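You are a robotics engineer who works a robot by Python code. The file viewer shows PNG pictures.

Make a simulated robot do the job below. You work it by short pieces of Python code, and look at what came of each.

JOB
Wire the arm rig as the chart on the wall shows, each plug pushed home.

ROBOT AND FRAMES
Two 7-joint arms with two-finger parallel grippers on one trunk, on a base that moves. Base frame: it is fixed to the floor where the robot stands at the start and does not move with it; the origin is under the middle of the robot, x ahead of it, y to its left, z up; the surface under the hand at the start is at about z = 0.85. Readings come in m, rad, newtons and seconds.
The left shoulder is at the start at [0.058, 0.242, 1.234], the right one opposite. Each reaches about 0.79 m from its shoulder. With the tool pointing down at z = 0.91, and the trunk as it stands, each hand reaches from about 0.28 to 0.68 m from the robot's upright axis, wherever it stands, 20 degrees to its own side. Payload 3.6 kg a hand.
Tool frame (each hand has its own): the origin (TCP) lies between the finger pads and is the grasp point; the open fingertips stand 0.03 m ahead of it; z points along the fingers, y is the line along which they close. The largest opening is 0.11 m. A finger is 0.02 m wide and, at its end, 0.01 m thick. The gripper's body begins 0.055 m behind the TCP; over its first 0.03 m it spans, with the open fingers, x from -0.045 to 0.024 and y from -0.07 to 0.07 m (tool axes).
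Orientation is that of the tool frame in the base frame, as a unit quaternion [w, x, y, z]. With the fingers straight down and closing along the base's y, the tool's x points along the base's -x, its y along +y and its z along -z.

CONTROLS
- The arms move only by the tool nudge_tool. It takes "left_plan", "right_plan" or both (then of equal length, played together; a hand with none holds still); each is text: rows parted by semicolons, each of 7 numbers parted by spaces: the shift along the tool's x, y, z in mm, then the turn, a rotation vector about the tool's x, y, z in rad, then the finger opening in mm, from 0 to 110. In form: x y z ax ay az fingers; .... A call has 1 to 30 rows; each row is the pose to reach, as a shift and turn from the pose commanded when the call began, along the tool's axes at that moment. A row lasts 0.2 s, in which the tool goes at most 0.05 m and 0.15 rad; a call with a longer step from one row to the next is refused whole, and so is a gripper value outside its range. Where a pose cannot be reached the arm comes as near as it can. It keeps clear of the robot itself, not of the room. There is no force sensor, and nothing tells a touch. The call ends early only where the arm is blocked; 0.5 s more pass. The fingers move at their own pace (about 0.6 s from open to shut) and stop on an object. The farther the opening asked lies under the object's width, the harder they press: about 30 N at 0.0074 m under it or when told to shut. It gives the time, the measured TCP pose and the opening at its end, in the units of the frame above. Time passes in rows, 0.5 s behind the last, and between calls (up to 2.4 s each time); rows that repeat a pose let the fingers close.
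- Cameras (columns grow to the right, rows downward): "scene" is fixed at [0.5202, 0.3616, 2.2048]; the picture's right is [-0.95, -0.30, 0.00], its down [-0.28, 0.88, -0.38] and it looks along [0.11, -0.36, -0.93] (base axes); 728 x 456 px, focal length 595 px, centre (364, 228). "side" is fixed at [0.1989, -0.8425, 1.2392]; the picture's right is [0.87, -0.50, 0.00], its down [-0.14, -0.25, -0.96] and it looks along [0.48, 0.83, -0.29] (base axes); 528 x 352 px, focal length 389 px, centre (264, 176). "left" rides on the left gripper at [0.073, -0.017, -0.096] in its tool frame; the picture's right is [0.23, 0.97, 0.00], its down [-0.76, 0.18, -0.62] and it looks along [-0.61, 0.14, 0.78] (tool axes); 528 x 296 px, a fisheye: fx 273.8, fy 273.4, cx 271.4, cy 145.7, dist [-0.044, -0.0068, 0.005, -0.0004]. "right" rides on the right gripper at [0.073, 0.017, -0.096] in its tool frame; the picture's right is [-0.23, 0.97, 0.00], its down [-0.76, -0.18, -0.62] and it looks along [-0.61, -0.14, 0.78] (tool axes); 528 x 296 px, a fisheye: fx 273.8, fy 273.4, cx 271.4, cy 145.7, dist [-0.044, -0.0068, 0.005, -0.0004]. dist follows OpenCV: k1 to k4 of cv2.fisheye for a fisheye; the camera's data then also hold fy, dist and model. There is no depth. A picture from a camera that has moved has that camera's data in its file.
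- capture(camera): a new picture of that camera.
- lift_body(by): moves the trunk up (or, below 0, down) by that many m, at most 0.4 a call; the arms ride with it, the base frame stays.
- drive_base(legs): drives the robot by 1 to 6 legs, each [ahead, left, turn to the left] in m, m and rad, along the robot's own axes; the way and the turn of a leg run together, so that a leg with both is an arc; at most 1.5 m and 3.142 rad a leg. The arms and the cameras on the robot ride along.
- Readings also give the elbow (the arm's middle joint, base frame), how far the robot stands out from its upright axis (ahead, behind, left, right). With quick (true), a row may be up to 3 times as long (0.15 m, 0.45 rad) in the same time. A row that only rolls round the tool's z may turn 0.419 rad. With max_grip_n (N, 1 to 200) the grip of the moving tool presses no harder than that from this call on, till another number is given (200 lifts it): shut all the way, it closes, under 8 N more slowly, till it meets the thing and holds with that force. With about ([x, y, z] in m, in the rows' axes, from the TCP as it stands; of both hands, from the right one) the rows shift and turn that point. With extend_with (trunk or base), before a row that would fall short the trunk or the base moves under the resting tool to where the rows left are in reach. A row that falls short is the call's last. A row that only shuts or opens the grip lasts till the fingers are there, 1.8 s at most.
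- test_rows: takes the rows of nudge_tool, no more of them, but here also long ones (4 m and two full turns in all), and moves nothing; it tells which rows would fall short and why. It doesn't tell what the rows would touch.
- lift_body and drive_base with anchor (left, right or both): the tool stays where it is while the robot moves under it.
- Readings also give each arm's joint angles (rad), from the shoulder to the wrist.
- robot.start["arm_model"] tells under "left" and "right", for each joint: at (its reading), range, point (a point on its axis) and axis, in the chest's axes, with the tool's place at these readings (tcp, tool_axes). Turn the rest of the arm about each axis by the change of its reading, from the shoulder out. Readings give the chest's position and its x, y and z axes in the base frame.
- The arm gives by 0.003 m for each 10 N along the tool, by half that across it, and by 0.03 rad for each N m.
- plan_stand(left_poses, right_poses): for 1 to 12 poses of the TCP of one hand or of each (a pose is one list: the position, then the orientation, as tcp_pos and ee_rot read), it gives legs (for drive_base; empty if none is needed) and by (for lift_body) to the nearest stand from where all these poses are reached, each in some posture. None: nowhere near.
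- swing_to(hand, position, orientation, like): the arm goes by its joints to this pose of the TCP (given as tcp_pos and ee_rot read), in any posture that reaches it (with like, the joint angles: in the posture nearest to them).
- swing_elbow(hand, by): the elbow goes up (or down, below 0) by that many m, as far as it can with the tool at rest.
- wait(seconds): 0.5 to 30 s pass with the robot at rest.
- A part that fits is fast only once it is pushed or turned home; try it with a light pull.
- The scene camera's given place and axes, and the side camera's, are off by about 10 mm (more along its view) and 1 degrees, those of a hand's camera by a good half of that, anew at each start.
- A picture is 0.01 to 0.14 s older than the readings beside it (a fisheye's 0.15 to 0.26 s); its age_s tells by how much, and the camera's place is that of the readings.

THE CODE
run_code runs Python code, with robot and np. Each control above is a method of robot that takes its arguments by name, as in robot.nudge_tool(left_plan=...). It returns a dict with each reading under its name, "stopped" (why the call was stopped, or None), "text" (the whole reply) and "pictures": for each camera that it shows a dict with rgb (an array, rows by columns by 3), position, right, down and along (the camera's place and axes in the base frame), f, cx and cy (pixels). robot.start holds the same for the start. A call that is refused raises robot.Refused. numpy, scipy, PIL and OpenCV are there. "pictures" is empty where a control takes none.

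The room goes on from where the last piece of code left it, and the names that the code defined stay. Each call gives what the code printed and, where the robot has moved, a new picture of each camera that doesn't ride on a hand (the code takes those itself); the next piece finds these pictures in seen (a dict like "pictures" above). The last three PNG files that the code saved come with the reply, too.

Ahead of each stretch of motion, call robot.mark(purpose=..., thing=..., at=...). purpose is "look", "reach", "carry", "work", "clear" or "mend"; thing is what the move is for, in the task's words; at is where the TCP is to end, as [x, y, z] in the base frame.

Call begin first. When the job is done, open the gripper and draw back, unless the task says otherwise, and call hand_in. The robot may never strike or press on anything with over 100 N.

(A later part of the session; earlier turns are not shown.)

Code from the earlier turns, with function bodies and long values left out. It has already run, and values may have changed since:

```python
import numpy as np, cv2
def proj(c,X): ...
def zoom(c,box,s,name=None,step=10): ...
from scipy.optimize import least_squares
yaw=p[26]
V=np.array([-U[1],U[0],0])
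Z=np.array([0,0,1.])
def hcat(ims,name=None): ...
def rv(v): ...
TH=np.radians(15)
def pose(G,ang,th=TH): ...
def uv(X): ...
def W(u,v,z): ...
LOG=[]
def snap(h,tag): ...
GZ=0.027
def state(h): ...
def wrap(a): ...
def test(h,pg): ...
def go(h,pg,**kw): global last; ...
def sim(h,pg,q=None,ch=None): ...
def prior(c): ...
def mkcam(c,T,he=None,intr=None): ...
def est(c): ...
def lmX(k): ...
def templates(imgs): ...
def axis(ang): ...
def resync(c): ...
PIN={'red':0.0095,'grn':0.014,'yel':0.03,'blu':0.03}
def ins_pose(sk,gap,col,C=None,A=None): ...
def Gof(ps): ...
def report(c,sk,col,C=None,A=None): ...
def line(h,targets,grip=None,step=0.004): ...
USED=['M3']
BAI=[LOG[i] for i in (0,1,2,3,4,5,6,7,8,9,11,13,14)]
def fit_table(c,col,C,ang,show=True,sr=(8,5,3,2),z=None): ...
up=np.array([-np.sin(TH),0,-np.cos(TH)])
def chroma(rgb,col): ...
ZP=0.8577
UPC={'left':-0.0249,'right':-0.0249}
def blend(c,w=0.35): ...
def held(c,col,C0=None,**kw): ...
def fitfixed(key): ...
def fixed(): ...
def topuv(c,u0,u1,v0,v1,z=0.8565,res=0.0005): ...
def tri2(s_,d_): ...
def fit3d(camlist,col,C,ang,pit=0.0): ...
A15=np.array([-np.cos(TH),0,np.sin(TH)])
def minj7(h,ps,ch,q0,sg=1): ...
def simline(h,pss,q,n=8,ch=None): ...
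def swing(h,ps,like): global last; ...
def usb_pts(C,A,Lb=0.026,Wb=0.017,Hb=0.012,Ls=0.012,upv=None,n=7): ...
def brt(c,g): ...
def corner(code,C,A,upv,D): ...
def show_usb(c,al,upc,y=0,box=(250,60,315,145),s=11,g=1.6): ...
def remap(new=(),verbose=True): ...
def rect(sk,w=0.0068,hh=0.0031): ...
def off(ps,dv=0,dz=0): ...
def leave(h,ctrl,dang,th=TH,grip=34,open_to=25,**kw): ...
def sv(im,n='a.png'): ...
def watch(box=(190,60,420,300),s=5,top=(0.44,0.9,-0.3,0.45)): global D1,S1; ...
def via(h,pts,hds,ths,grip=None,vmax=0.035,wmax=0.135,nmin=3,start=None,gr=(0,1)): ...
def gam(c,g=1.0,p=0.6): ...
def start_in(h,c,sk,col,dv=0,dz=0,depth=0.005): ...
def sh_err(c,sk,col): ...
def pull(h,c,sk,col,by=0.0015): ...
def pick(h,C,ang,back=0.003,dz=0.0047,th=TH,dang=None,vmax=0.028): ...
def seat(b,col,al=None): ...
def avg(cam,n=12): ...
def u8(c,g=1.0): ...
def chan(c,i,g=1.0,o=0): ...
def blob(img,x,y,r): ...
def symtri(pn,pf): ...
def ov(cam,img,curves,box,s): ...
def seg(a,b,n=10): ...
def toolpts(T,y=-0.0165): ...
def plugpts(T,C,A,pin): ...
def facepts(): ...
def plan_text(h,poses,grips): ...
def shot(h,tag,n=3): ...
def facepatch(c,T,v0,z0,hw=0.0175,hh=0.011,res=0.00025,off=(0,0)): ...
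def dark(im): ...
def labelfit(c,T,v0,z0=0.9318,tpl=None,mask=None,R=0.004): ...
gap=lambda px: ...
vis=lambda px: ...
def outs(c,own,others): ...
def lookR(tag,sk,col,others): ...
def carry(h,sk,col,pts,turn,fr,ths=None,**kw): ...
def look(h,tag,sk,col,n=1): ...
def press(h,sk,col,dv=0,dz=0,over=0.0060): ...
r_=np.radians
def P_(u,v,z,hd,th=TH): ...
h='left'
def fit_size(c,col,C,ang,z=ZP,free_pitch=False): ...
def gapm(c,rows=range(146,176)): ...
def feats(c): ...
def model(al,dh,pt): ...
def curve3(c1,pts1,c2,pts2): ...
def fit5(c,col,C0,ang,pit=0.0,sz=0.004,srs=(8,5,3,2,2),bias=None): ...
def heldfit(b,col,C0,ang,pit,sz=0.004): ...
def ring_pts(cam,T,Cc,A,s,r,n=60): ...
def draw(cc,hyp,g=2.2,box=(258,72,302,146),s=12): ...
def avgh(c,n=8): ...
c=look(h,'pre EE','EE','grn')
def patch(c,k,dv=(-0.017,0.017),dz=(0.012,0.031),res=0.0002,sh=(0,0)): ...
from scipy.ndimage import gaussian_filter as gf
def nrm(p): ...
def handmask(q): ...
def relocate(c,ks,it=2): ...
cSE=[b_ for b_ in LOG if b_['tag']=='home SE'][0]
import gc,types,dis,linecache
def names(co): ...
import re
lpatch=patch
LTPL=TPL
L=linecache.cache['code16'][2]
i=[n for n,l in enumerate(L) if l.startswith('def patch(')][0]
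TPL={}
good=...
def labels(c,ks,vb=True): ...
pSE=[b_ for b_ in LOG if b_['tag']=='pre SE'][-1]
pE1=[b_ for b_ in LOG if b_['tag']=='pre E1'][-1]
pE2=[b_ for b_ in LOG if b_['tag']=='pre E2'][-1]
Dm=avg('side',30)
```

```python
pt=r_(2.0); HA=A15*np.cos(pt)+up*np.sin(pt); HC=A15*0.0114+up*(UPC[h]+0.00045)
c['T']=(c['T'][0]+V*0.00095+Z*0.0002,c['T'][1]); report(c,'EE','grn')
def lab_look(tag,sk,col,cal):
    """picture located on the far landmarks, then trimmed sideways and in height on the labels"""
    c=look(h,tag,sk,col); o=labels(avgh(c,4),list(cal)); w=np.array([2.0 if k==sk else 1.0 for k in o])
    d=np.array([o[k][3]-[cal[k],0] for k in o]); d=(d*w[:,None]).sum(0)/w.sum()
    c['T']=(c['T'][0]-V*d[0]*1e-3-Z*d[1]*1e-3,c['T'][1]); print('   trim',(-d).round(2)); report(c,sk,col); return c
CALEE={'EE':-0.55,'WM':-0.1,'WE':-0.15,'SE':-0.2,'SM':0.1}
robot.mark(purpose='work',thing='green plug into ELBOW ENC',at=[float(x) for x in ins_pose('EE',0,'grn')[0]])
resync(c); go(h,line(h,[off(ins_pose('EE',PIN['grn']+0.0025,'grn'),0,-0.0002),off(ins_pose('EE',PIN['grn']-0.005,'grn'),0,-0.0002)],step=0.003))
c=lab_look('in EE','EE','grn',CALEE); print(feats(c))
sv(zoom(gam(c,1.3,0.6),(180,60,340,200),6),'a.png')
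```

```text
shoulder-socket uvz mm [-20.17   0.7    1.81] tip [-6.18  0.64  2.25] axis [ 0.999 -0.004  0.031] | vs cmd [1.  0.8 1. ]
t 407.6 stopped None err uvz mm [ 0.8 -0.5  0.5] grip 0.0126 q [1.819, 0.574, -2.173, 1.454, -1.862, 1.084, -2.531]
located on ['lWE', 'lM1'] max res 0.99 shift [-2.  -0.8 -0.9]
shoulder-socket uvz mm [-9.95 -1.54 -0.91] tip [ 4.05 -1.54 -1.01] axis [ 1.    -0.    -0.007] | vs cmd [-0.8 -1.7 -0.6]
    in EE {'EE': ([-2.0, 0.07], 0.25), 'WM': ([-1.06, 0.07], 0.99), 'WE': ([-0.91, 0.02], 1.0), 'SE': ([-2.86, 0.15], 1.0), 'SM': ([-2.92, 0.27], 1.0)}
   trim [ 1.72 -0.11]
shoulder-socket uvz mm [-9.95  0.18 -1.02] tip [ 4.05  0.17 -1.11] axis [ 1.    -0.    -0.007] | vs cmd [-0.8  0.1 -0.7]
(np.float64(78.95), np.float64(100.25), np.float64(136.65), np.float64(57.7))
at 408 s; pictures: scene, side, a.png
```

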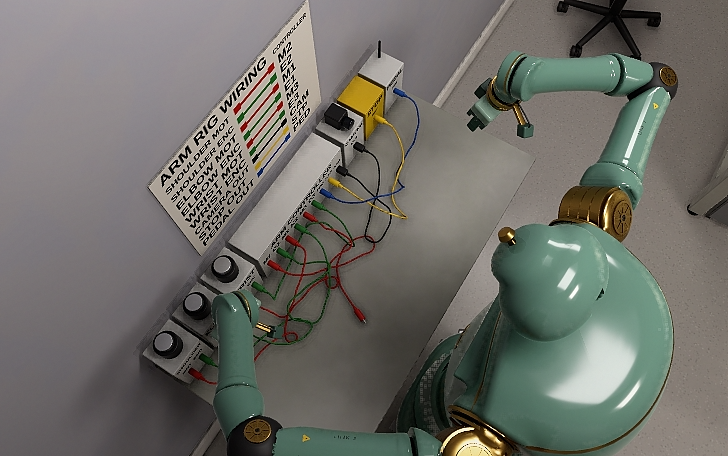

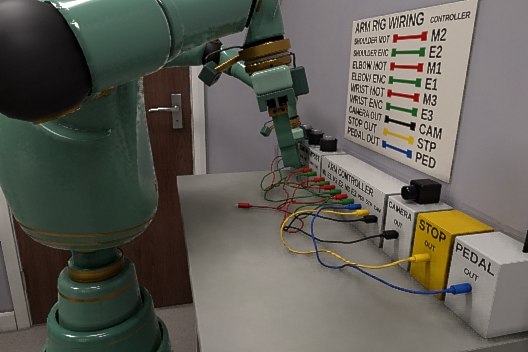

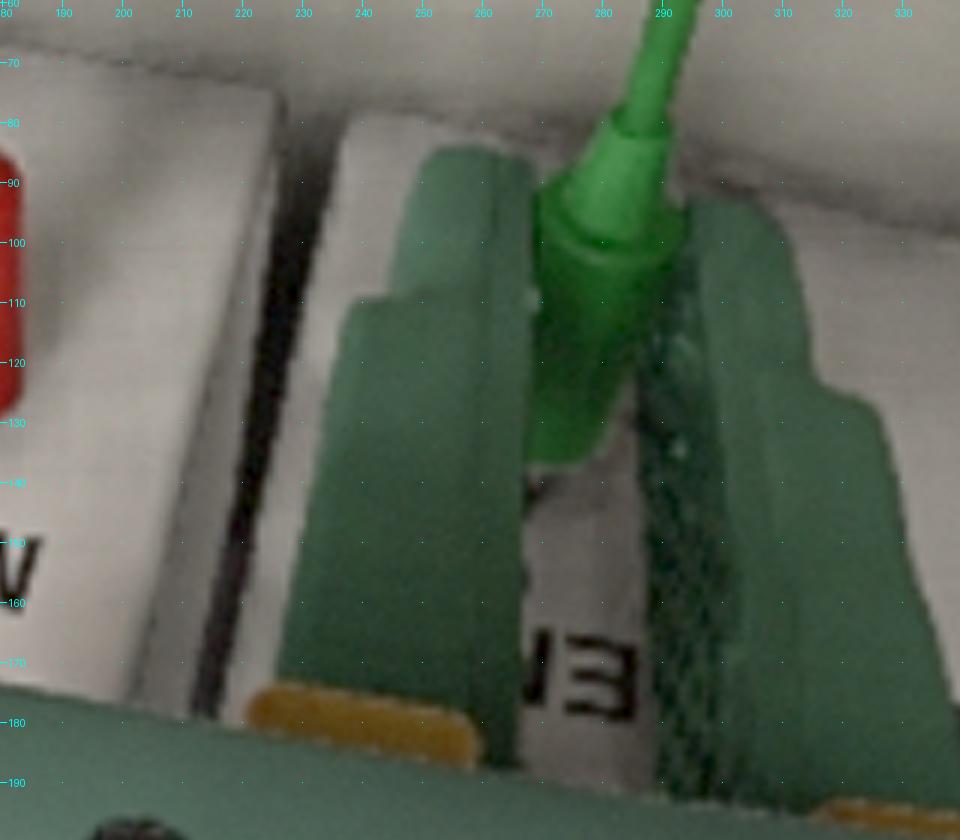

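```python
def lab_look(tag,sk,col,cal,c=None):
    """picture located on the MOT and ENC labels"""
    if c is None: c=snap(h,tag); c['used']=list(USED)
    a=avgh(c,4); p0,R0_=prior(c); a['T']=(p0,R0_)
    for _ in range(2):
        o=labels(a,list(cal),False); X=np.array([o[k][0]+V*cal[k]*1e-3 for k in o]); px=np.array([o[k][1] for k in o]); sg=np.array([0.25 if o[k][2]>0.6 else 0.35 for k in o])
        def f(x): return np.r_[((proj(mkcam(a,(p0+x[:3],rv(x[3:])@R0_)),X)-px)/sg[:,None]).ravel(),x[:3]/8e-4,x[3:]/1.3e-3]
        x=least_squares(f,np.zeros(6),x_scale=1e-3,loss='soft_l1').x; a['T']=(p0+x[:3],rv(x[3:])@R0_)
    c['T']=a['T']; print('   labels',dict(zip(o,(proj(est(a),X)-px).round(2).tolist())),'shift',(uv(x[:3])*1e3).round(1)); report(c,sk,col); return c
c=lab_look('in EE','EE','grn',CALEE,c)
_look=look
look=lambda h_,tag,sk,col,n=1: lab_look(tag,sk,col,CALEE)
c1=press(h,'EE','grn',dz=-0.0002); print(feats(c1))
e=sh_err(c1,'EE','grn')[0]
ims=[zoom(gam(cSE,1.5,0.6),(230,70,330,170),4.5),zoom(gam(c1,1.5,0.6),(230,70,330,170),4.5)]
if abs(e)<1.0:
    c2=pull(h,c1,'EE','grn'); ims.append(zoom(gam(c2,1.5,0.6),(230,70,330,170),4.5)); print(feats(c2))
look=_look
sv(hcat(ims),'c.png')
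print(proj(est(c1),np.array([lmX(k)+Z*0.0066 for k in ('WM','EE')])).round(2))
S=avg('scene',16); sv(topuv(dict(S,rgb=S['rgb'].astype(np.uint8)),0.56,0.86,-0.04,0.34,res=0.0003),'a.png')
Dm=avg('side',30); sv(zoom(gam(Dm,1.5,0.7),(230,160,345,240),11,step=5),'b.png')
```

```text
labels {'EE': [0.03, 0.06], 'WM': [-0.08, -0.07], 'WE': [0.05, -0.01], 'SE': [0.09, 0.08], 'SM': [-0.02, -0.05]} shift [-3.3  0.5 -0.2]
shoulder-socket uvz mm [-11.19  -0.21  -0.19] tip [ 2.81 -0.19 -0.28] axis [ 1.     0.001 -0.007] | vs cmd [-2.  -0.4  0.2]
t 408.9 stopped None err uvz mm [-5.4 -2.3  1.6] grip 0.0125 q [1.801, 0.543, -2.159, 1.374, -1.82, 1.1, -2.599]
   labels {'EE': [0.06, -0.09], 'WM': [-0.09, -0.06], 'WE': [0.07, 0.12], 'SE': [0.04, 0.05], 'SM': [0.01, -0.1]} shift [-0.7  1.4 -0.4]
shoulder-socket uvz mm [ 0.03 -0.12 -0.13] tip [14.03 -0.1  -0.36] axis [ 1.     0.001 -0.017] | vs cmd [-5.6 -0.3  0.5]
(np.float64(79.1), np.float64(100.15), np.float64(137.7), np.float64(58.6))
t 409.6 stopped None err uvz mm [ 1.3 -2.2  1.3] grip 0.0125 q [1.806, 0.555, -2.162, 1.401, -1.84, 1.087, -2.571]
   labels {'EE': [-0.25, -0.14], 'WM': [-0.12, -0.1], 'WE': [0.33, 0.08], 'SE': [0.04, 0.1], 'SM': [0.18, 0.01]} shift [-0.9  1.6 -0. ]
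shoulder-socket uvz mm [ 0.09 -0.05  0.02] tip [14.09 -0.08 -0.06] axis [ 1.    -0.002 -0.005] | vs cmd [ 1.3 -0.1  0.3]
(np.float64(79.05), np.float64(100.15), np.float64(137.8), np.float64(58.75))
[[169.24 118.75]
 [269.6  137.41]]
at 410 s; pictures: scene, side, c.png, a.png, b.png
```

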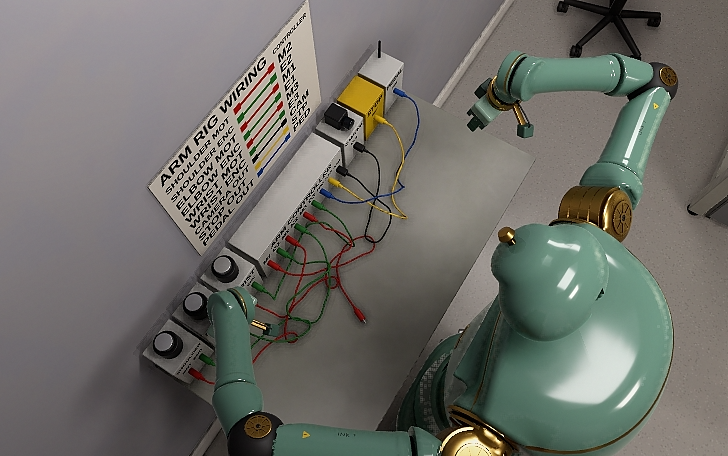

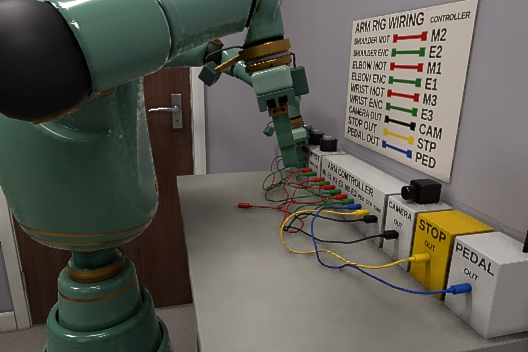

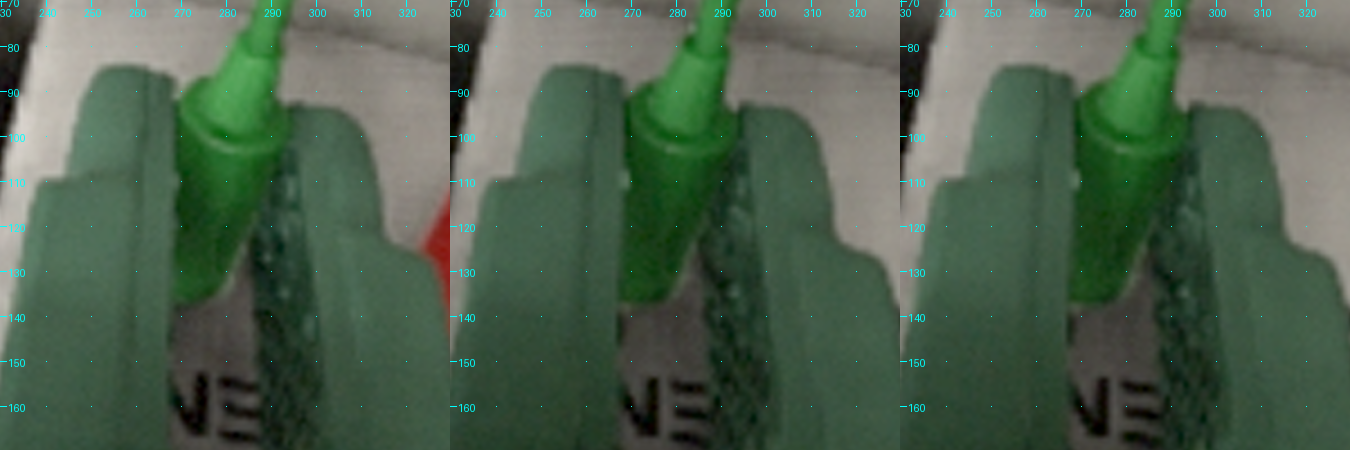

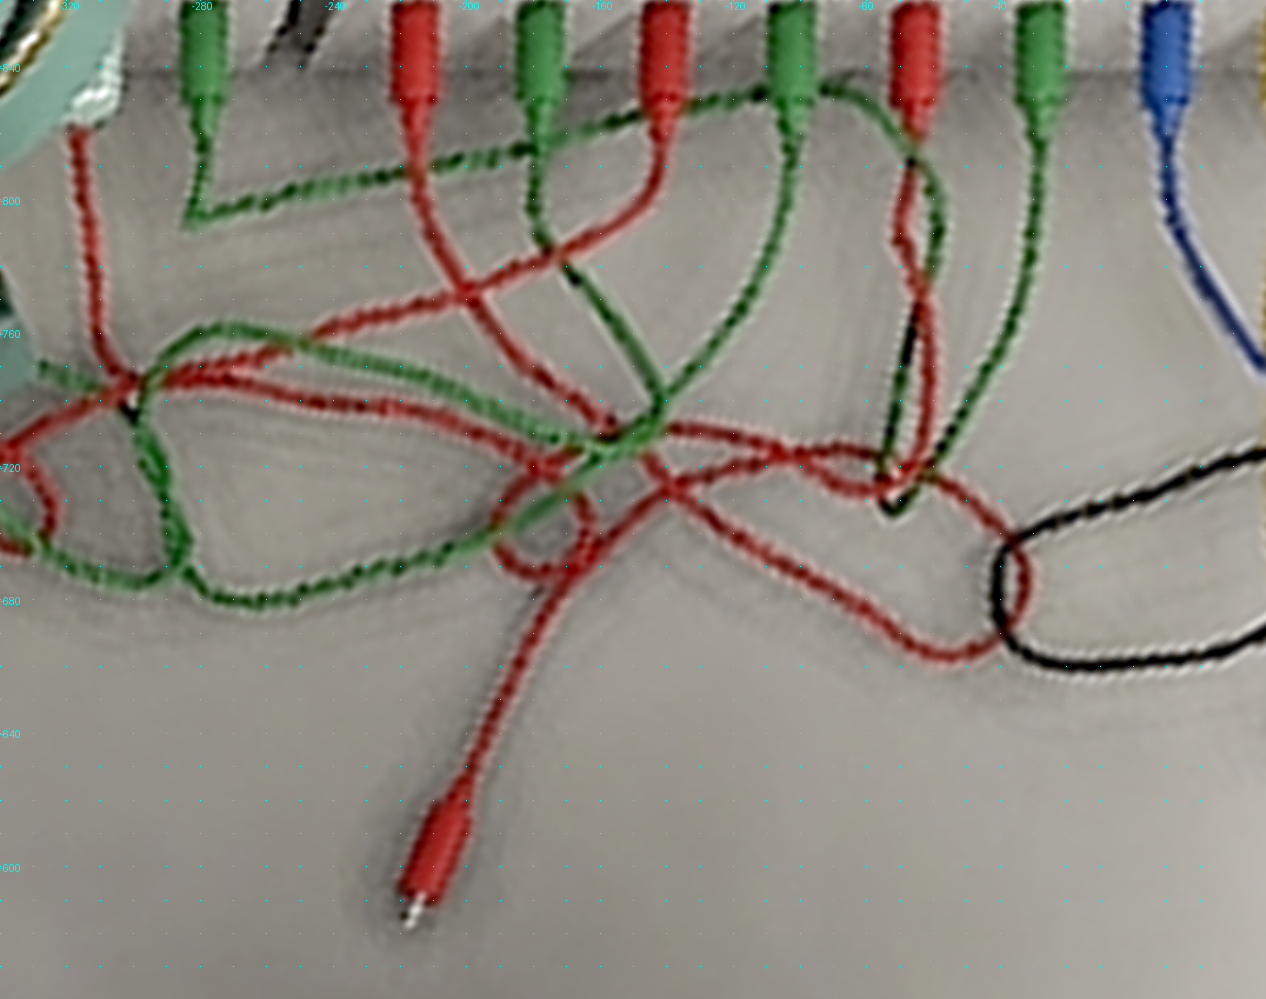

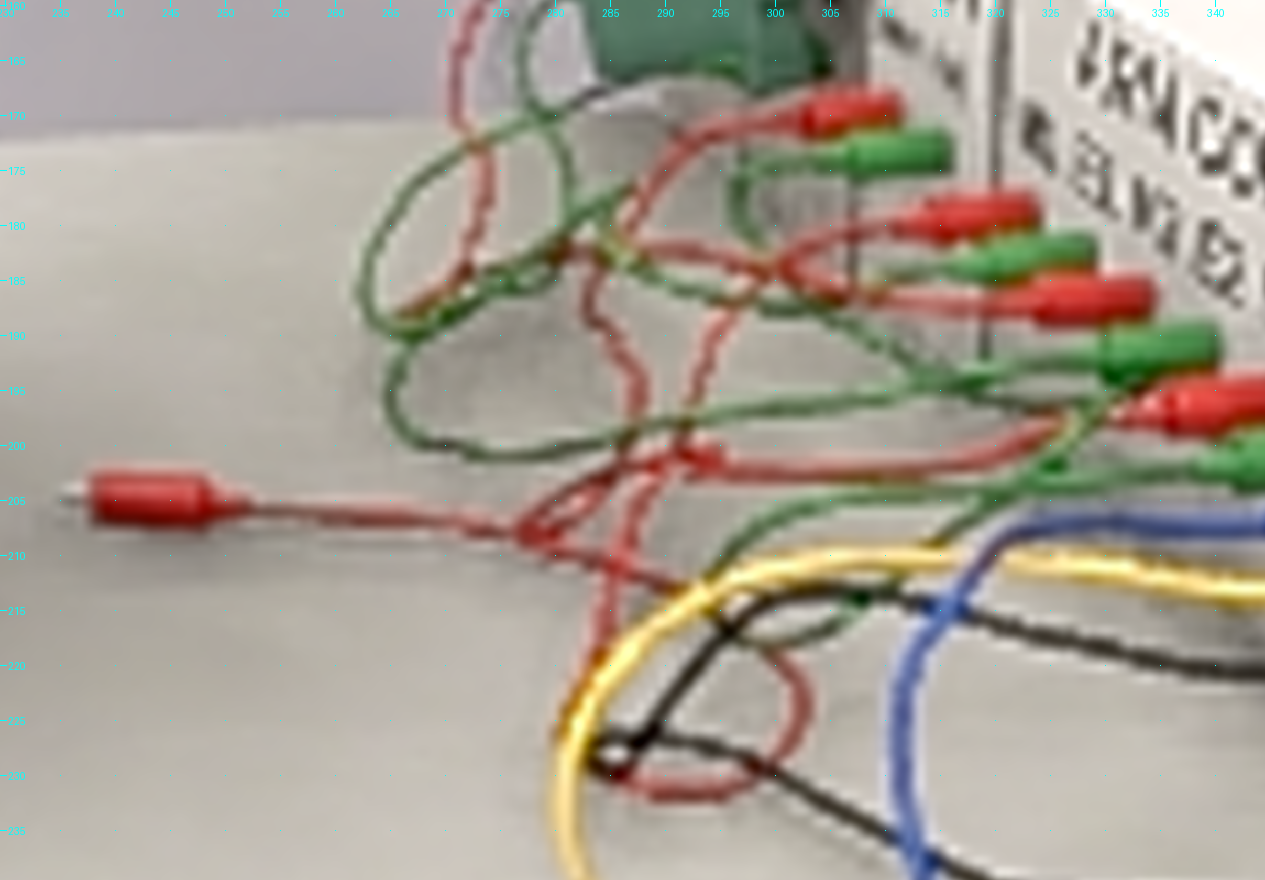

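```python
USED.append('EE')
C,ang=F_b2; C=C.copy()
G0,a0,t0=state(h)
Gh=np.array([C[0],C[1],0.925])-axis(ang)*0.008
pg=leave(h,[W(0.68,0.30,1.06),Gh+Z*0.06,Gh],wrap(ang-a0),TH,30,rot=(0.15,0.92),wmax=0.145)
print(np.degrees(wrap(ang-a0))); sim(h,pg); test(h,pg)
robot.mark(purpose='clear',thing='green plug in ELBOW ENC',at=[float(x) for x in pg[0][-1][0]])
go(h,pg)
last=robot.wait(seconds=0.5)
c=shot(h,'hover b2 last',1)
C,ang,im=fit_table(c,'red',C,ang,z=ZP)
sv(im,'a.png'); sv(zoom(gam(c,1.2,0.7),(0,0,528,296),2.4,step=20),'c.png')
```

```text
153.57372784434463
sim end q [ 1.58  0.29 -1.76  1.71 -2.06  1.84  0.37] min margin 0.43 err 0.0000 elbow [0.6  0.46 1.2 ]
26 rows: every row is in reach
t 415.5 stopped None err uvz mm [-0.5 -2.2 -1.3] grip 0.0297 q [1.693, 0.253, -1.899, 1.7, -1.885, 1.682, 0.429]
plug uv [0.6046 0.2101 0.8577] heading 158.0 moved [ 0.5 -0.1  0. ] n 35 rms 0.25
at 416 s; pictures: scene, side, a.png, c.png
```

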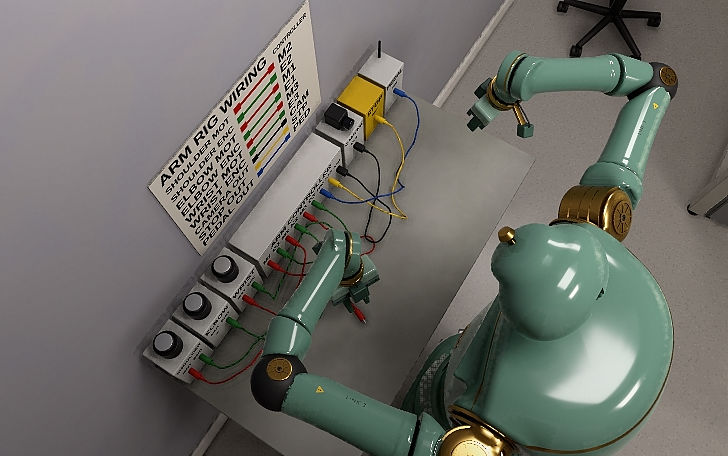

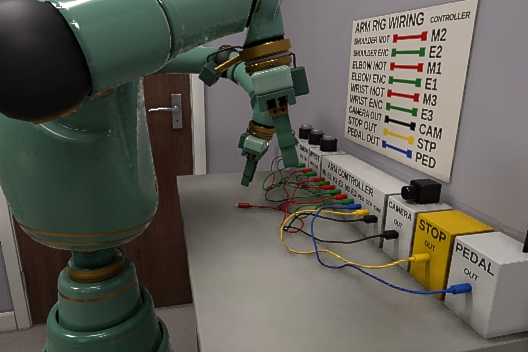

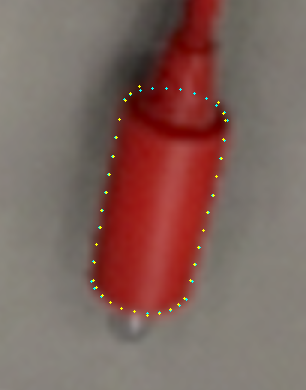

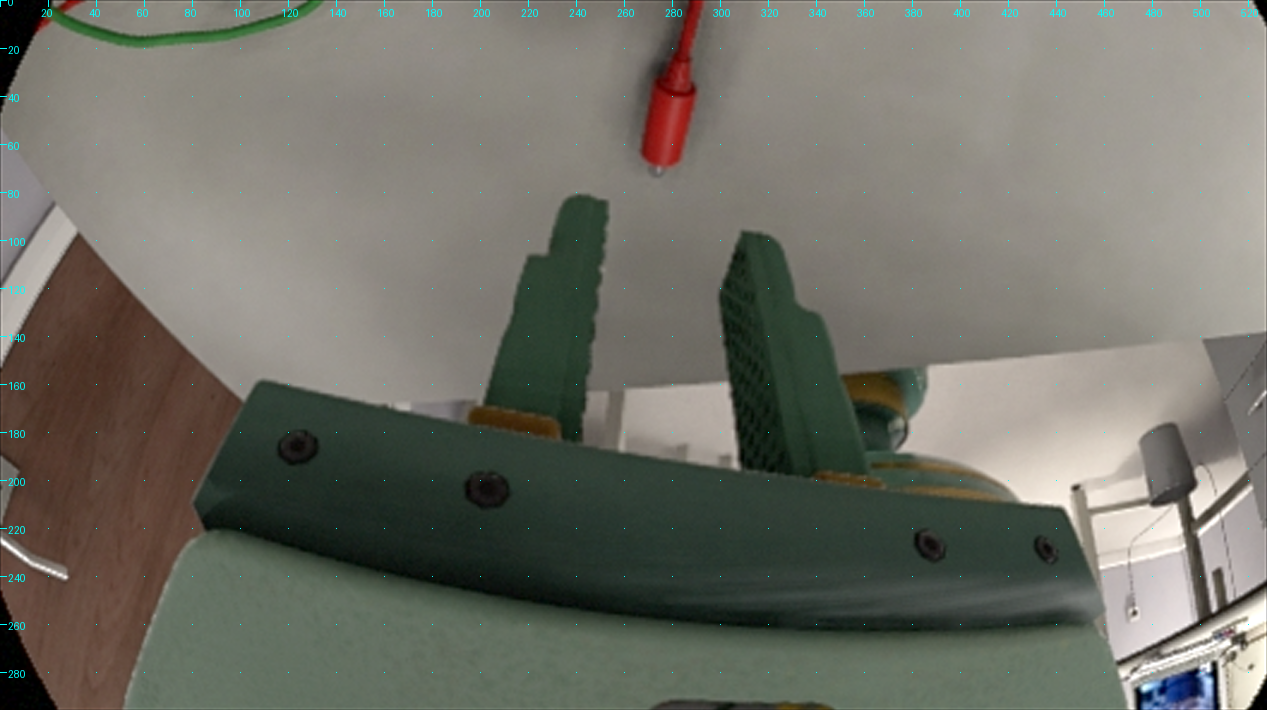

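```python
robot.mark(purpose='reach',thing='red plug',at=[float(x) for x in pose(C,ang)[0]])
blend(c); resync(c)
pick(h,C,ang,dz=0.0046,back=0.001,vmax=0.024)
b=shot(h,'held b2 last',1)
r=seat(b,'red')
p0,R0=prior(b); print(uv(p0+GZ*R0[:,2]).round(4),b['grip'])
al=float(r[0]@A15*1e3)
bR=[b_ for b_ in LOG if b_['tag']=='held redA2'][0]
sv(hcat([draw(bR,(9.2,0,0),1.4,s=10),draw(b,(al,0,0),1.4,s=10)]),'a.png')
```

```text
shift [ -5.1   4.3 -70.2] turn 4.4
t 418.0 stopped None err uvz mm [ 2.7 -0.1  1.2] grip 0.0125 q [1.55, 0.251, -1.946, 1.634, -1.958, 1.566, 0.515]
0.008 held C [-2.85  0.45 26.51] yaw/pitch [-0.001 -0.016] n 19 rms 0.34 along 9.62 
0.0105 held C [-2.85  0.45 26.51] yaw/pitch [-0.001 -0.016] n 19 rms 0.34 along 9.62 
0.013 held C [-2.84  0.45 26.51] yaw/pitch [-0.001 -0.016] n 19 rms 0.34 along 9.60 
[0.6069 0.2091 0.8564] 0.0125
at 418 s; pictures: scene, side, a.png
```

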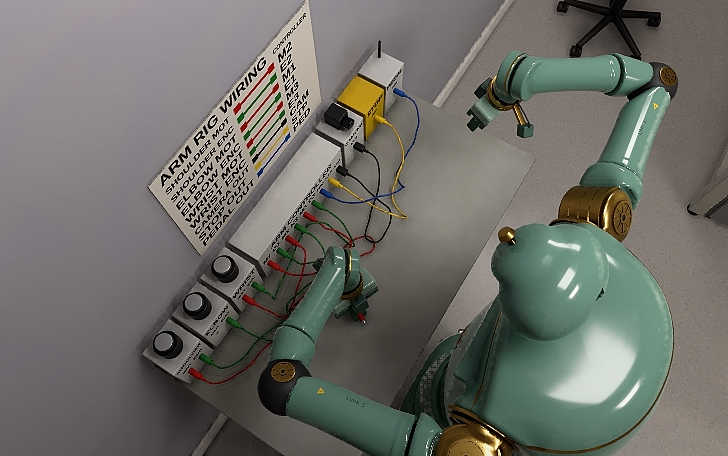

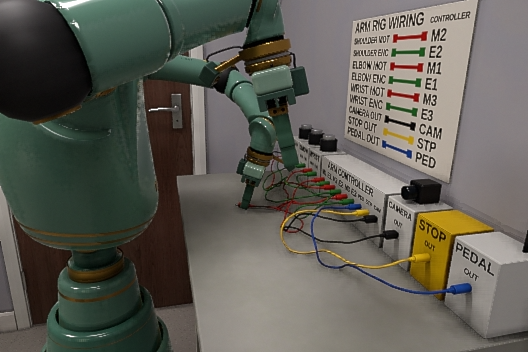

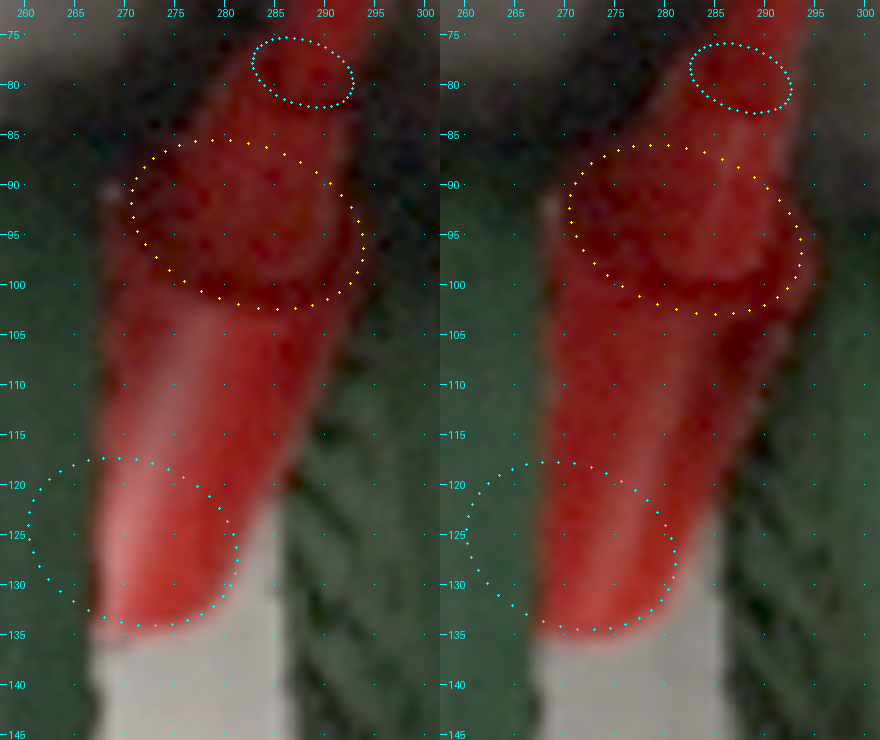

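```python
HA=A15; HC=A15*0.0095+up*UPC[h]
G0,a0,t0=state(h); turn=wrap(yaw-a0); print(np.degrees(turn))
pts=[W(0.600,0.220,0.888),W(0.603,0.30,0.955),W(0.665,0.392,0.995),W(0.75,0.424,0.982),W(0.787,0.421,0.938)]
pg=carry(h,'EM','red',pts,turn,[0.02,0.24,0.58,0.92,1.0],vmax=0.026,wmax=0.14)
go(h,pg)
CALEM={'EM':-0.55,'EE':-0.4,'WM':0.3,'WE':0.3,'SE':-0.3,'SM':0.0}
c=lab_look('pre EM','EM','red',CALEM); labels(avgh(c,4),list(CALEM))
sv(hcat([zoom(gam(c,1.2,0.7),(0,0,528,296),2.4,step=20),draw(avgh(c),(9.5,0,0),1.4,s=9.5)]),'c.png')
watch(box=(200,140,360,240),s=7,top=(0.52,0.9,-0.1,0.6))
```

```text
-158.03740008097245
27 rows; lowest 0.861
sim end q [ 1.77  0.72 -2.08  1.52 -2.    1.11 -2.56] min margin 0.42 err 0.0000 elbow [0.54 0.58 1.24]
27 rows: every row is in reach
t 423.7 stopped None err uvz mm [ 0.4  0.3 -0.1] grip 0.0125 q [1.836, 0.689, -2.185, 1.527, -1.927, 1.033, -2.522]
   labels {'EM': [-0.61, -0.01], 'EE': [-0.05, 0.03], 'WM': [0.01, -0.09], 'WE': [0.11, -0.02], 'SE': [0.12, 0.08], 'SM': [0.26, 0.06]} shift [-2.3  0.5  0.3]
shoulder-socket uvz mm [-17.31   1.03   0.36] tip [-7.81  1.03  0.41] axis [ 1.    -0.     0.004] | vs cmd [-0.9  1.   0.3]
    pre EM {'EM': ([-0.18, -0.07], 0.24), 'EE': ([-0.37, -0.03], 0.85), 'WM': ([0.32, 0.07], 1.0), 'WE': ([0.21, 0.04], 1.0), 'SE': ([-0.39, -0.05], 0.55), 'SM': ([-0.24, -0.02], 0.93)}
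at 424 s; pictures: scene, side, c.png, b.png, a.png
```

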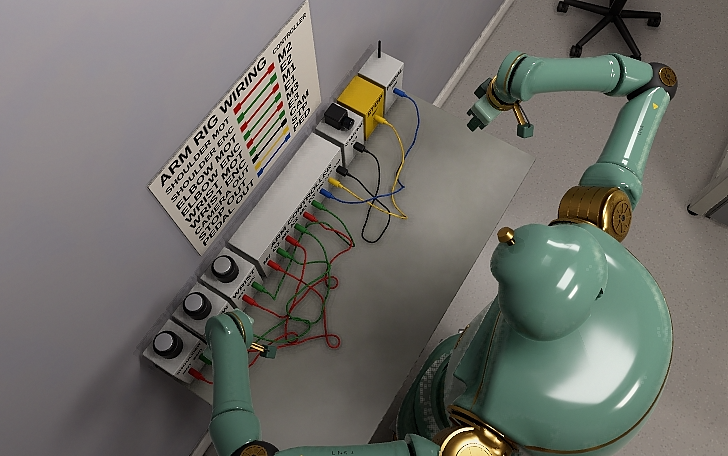

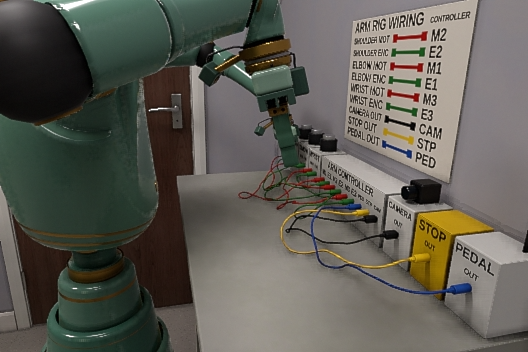

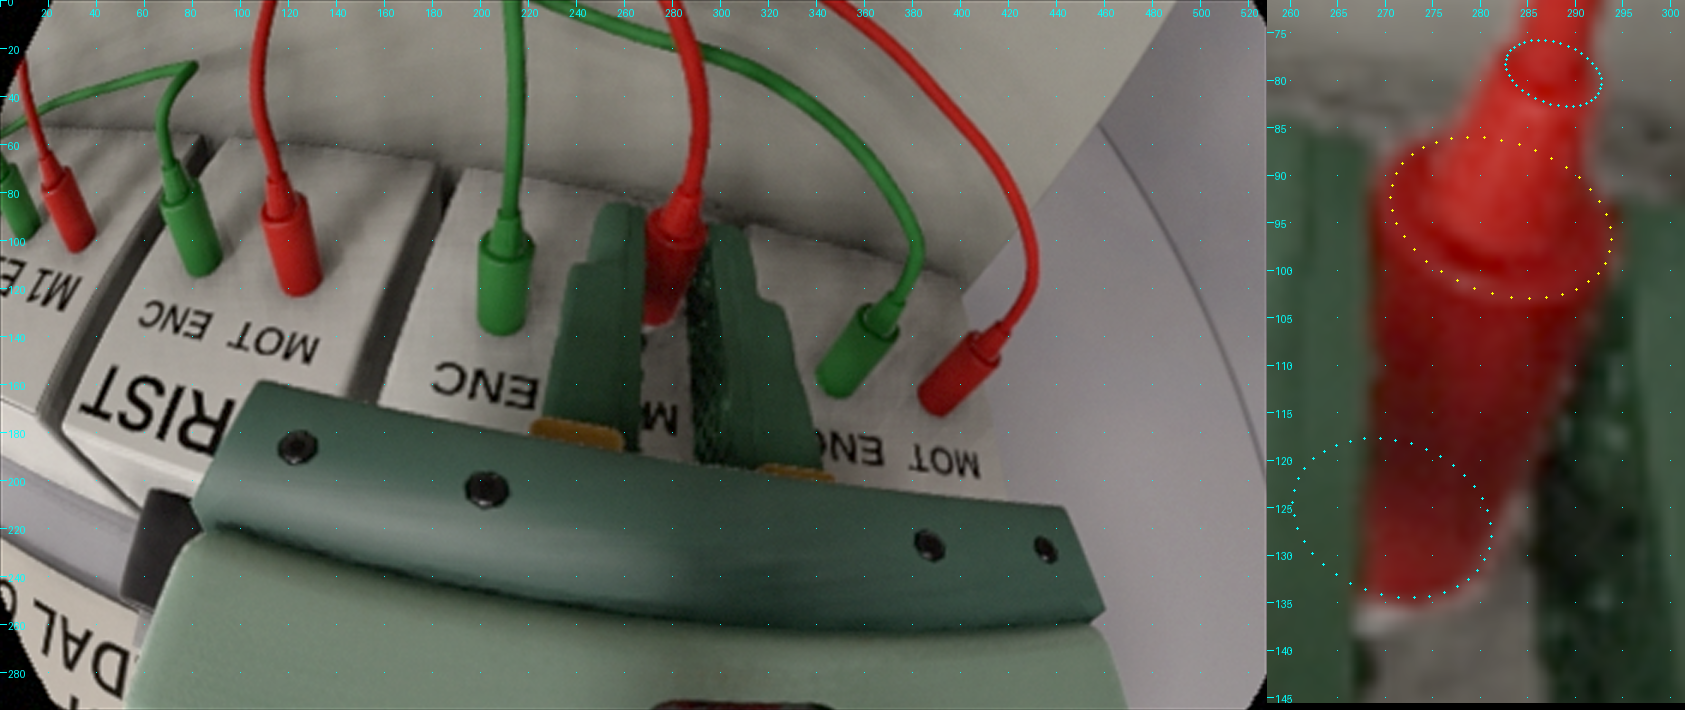

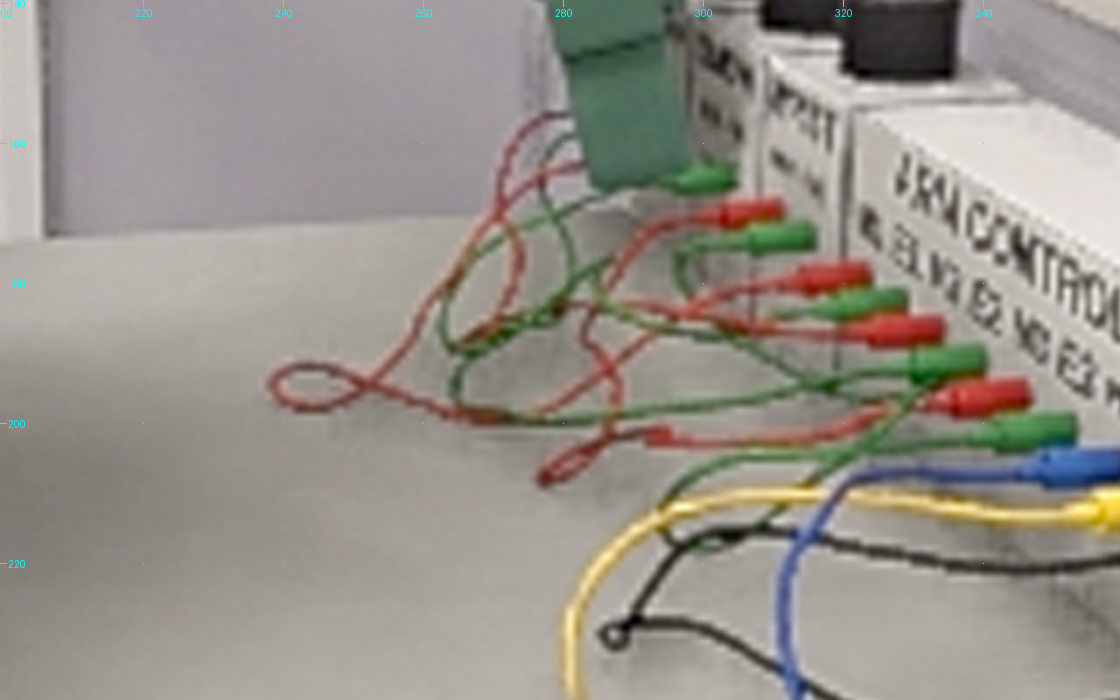

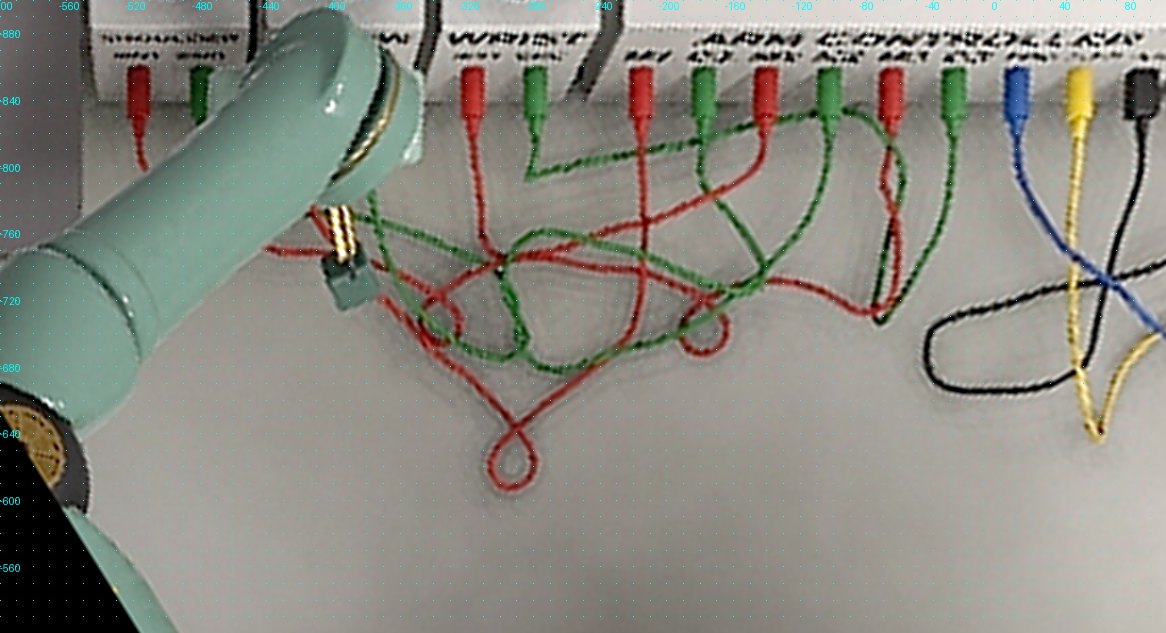

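```python
look=lambda h_,tag,sk,col,n=1: lab_look(tag,sk,col,CALEM)
c=start_in(h,c,'EM','red',dv=0.0002,dz=-0.0002,depth=0.005)
iSM=[b_ for b_ in LOG if b_['tag']=='in SM'][-1]
sv(hcat([zoom(gam(x_,1.4,0.6),(190,70,330,190),4.5) for x_ in (iSM,c)]),'a.png')
```

```text
t 425.0 stopped None err uvz mm [-1.3 -0.9 -0.9] grip 0.0125 q [1.819, 0.66, -2.168, 1.456, -1.874, 1.047, -2.588]
   labels {'EM': [-0.6, -0.14], 'EE': [-0.02, 0.03], 'WM': [0.03, -0.1], 'WE': [0.06, -0.01], 'SE': [0.08, 0.11], 'SM': [0.15, 0.06]} shift [-1.3  1.2  0.5]
shoulder-socket uvz mm [-6.46 -0.02 -0.3 ] tip [ 3.03 -0.02 -0.39] axis [ 1.     0.001 -0.009] | vs cmd [-1.7 -0.2  0.1]
at 425 s; pictures: scene, side, a.png
```

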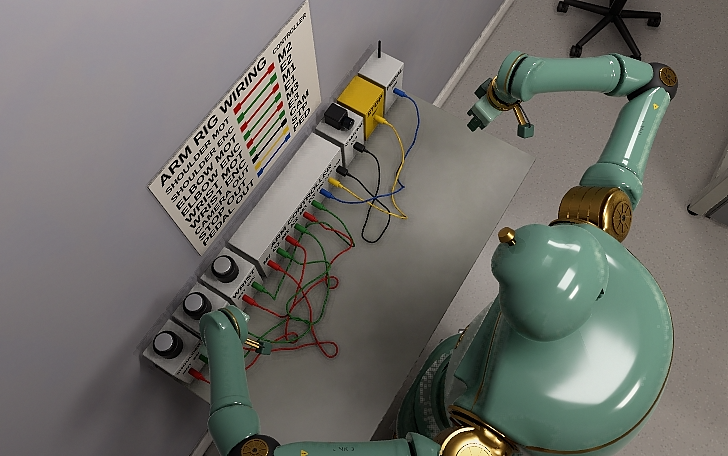

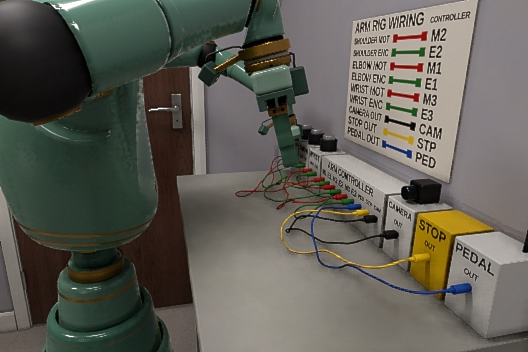

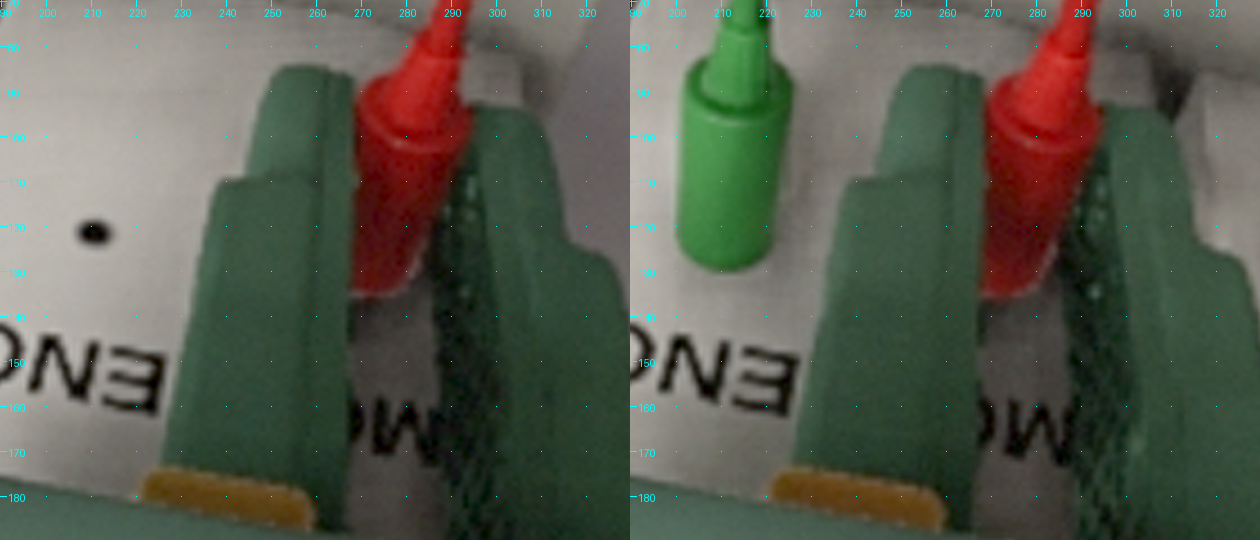

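```python
c1=press(h,'EM','red',dv=0.0001,dz=-0.0002)
e=sh_err(c1,'EM','red')[0]
hSM=[b_ for b_ in LOG if b_['tag']=='home SM'][-1]
ims=[zoom(gam(x_,1.4,0.6),(190,70,310,180),4) for x_ in (hSM,c1)]
if abs(e)<0.9:
    c2=pull(h,c1,'EM','red'); ims.append(zoom(gam(c2,1.4,0.6),(190,70,310,180),4))
look=_look
sv(hcat(ims),'a.png')
print(proj(est(c1),np.array([lmX(k)+Z*0.0066 for k in ('EE','EM')])).round(2))
```

```text
t 426.1 stopped None err uvz mm [-6.6 -1.2 -0.5] grip 0.0125 q [1.805, 0.637, -2.157, 1.401, -1.84, 1.059, -2.635]
   labels {'EM': [-0.78, 0.03], 'EE': [-0.09, 0.01], 'WM': [0.04, -0.08], 'WE': [0.17, 0.05], 'SE': [0.08, 0.09], 'SM': [0.2, -0.03]} shift [-0.1  0.4  0.6]
shoulder-socket uvz mm [-0.39  0.07 -0.28] tip [ 9.11  0.08 -0.46] axis [ 1.     0.001 -0.02 ] | vs cmd [-5.9  0.   0.4]
t 426.8 stopped None err uvz mm [ 0.4 -1.2 -0.9] grip 0.0124 q [1.813, 0.653, -2.162, 1.436, -1.869, 1.047, -2.599]
   labels {'EM': [-0.6, -0.06], 'EE': [0.02, 0.02], 'WM': [0.03, -0.08], 'WE': [0.09, -0.01], 'SE': [0.06, 0.13], 'SM': [0.1, 0.02]} shift [-0.1  1.   0.4]
shoulder-socket uvz mm [-0.16  0.08 -0.29] tip [ 9.34  0.08 -0.34] axis [ 1.     0.001 -0.006] | vs cmd [1.4 0.  0. ]
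[[208.81 123.23]
 [269.73 135.08]]
at 427 s; pictures: scene, side, a.png
```

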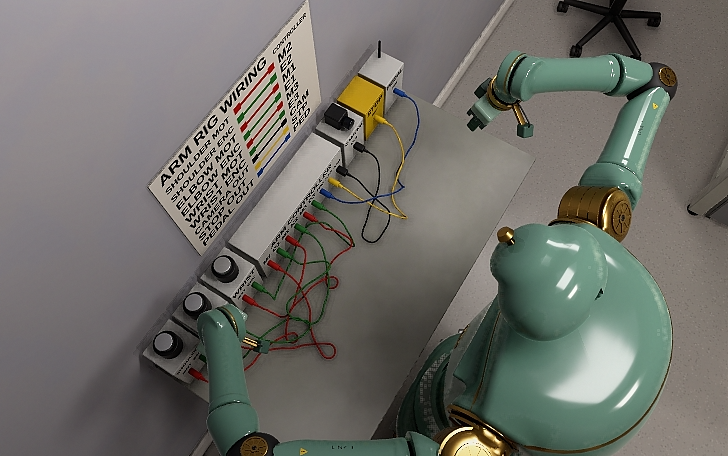

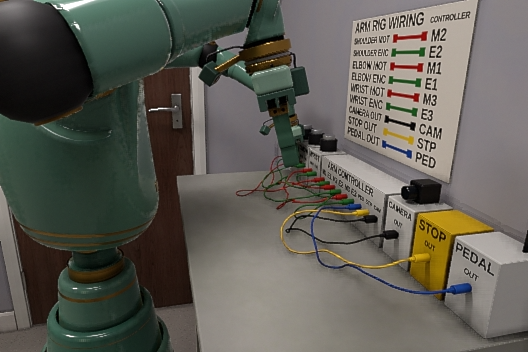

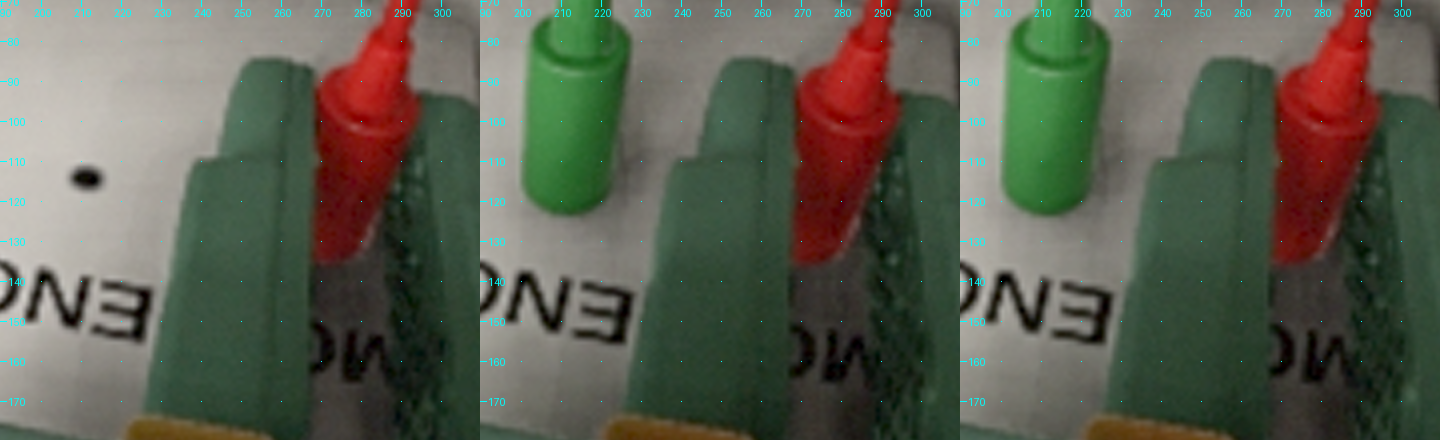

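```python
USED.append('EM')
G0,a0,t0=state(h)
pg=leave(h,[W(0.72,0.42,1.06),W(0.60,0.42,1.08)],r_(-10),TH,40)
sim(h,pg); test(h,pg)
robot.mark(purpose='clear',thing='red plug in ELBOW MOT',at=[float(x) for x in pg[0][-1][0]])
go(h,pg)
cF=snap('left','final'); cF['used']=list(USED); cFa=avgh(cF,8)
sv(zoom(gam(cFa,1.2,0.7),(0,0,528,200),3,step=0),'c.png')
S=avg('scene',24); sv(topuv(dict(S,rgb=S['rgb'].astype(np.uint8)),0.56,0.92,-0.40,0.57,z=0.9098,res=0.0006),'a.png')
Dm=avg('side',24); sv(zoom(gam(Dm,1.3,0.7),(220,140,490,310),5.5,step=0),'b.png')
```

```text
sim end q [ 2.39  1.22 -2.09  2.44 -2.01  1.62 -2.62] min margin 0.07 err 0.0000 elbow [0.4  0.68 1.3 ]
13 rows: every row is in reach
t 430.0 stopped None err uvz mm [ 3.1 -0.8 -0.9] grip 0.0394 q [2.468, 1.197, -2.189, 2.428, -1.979, 1.562, -2.601]
at 430 s; pictures: scene, side, c.png, a.png, b.png
```

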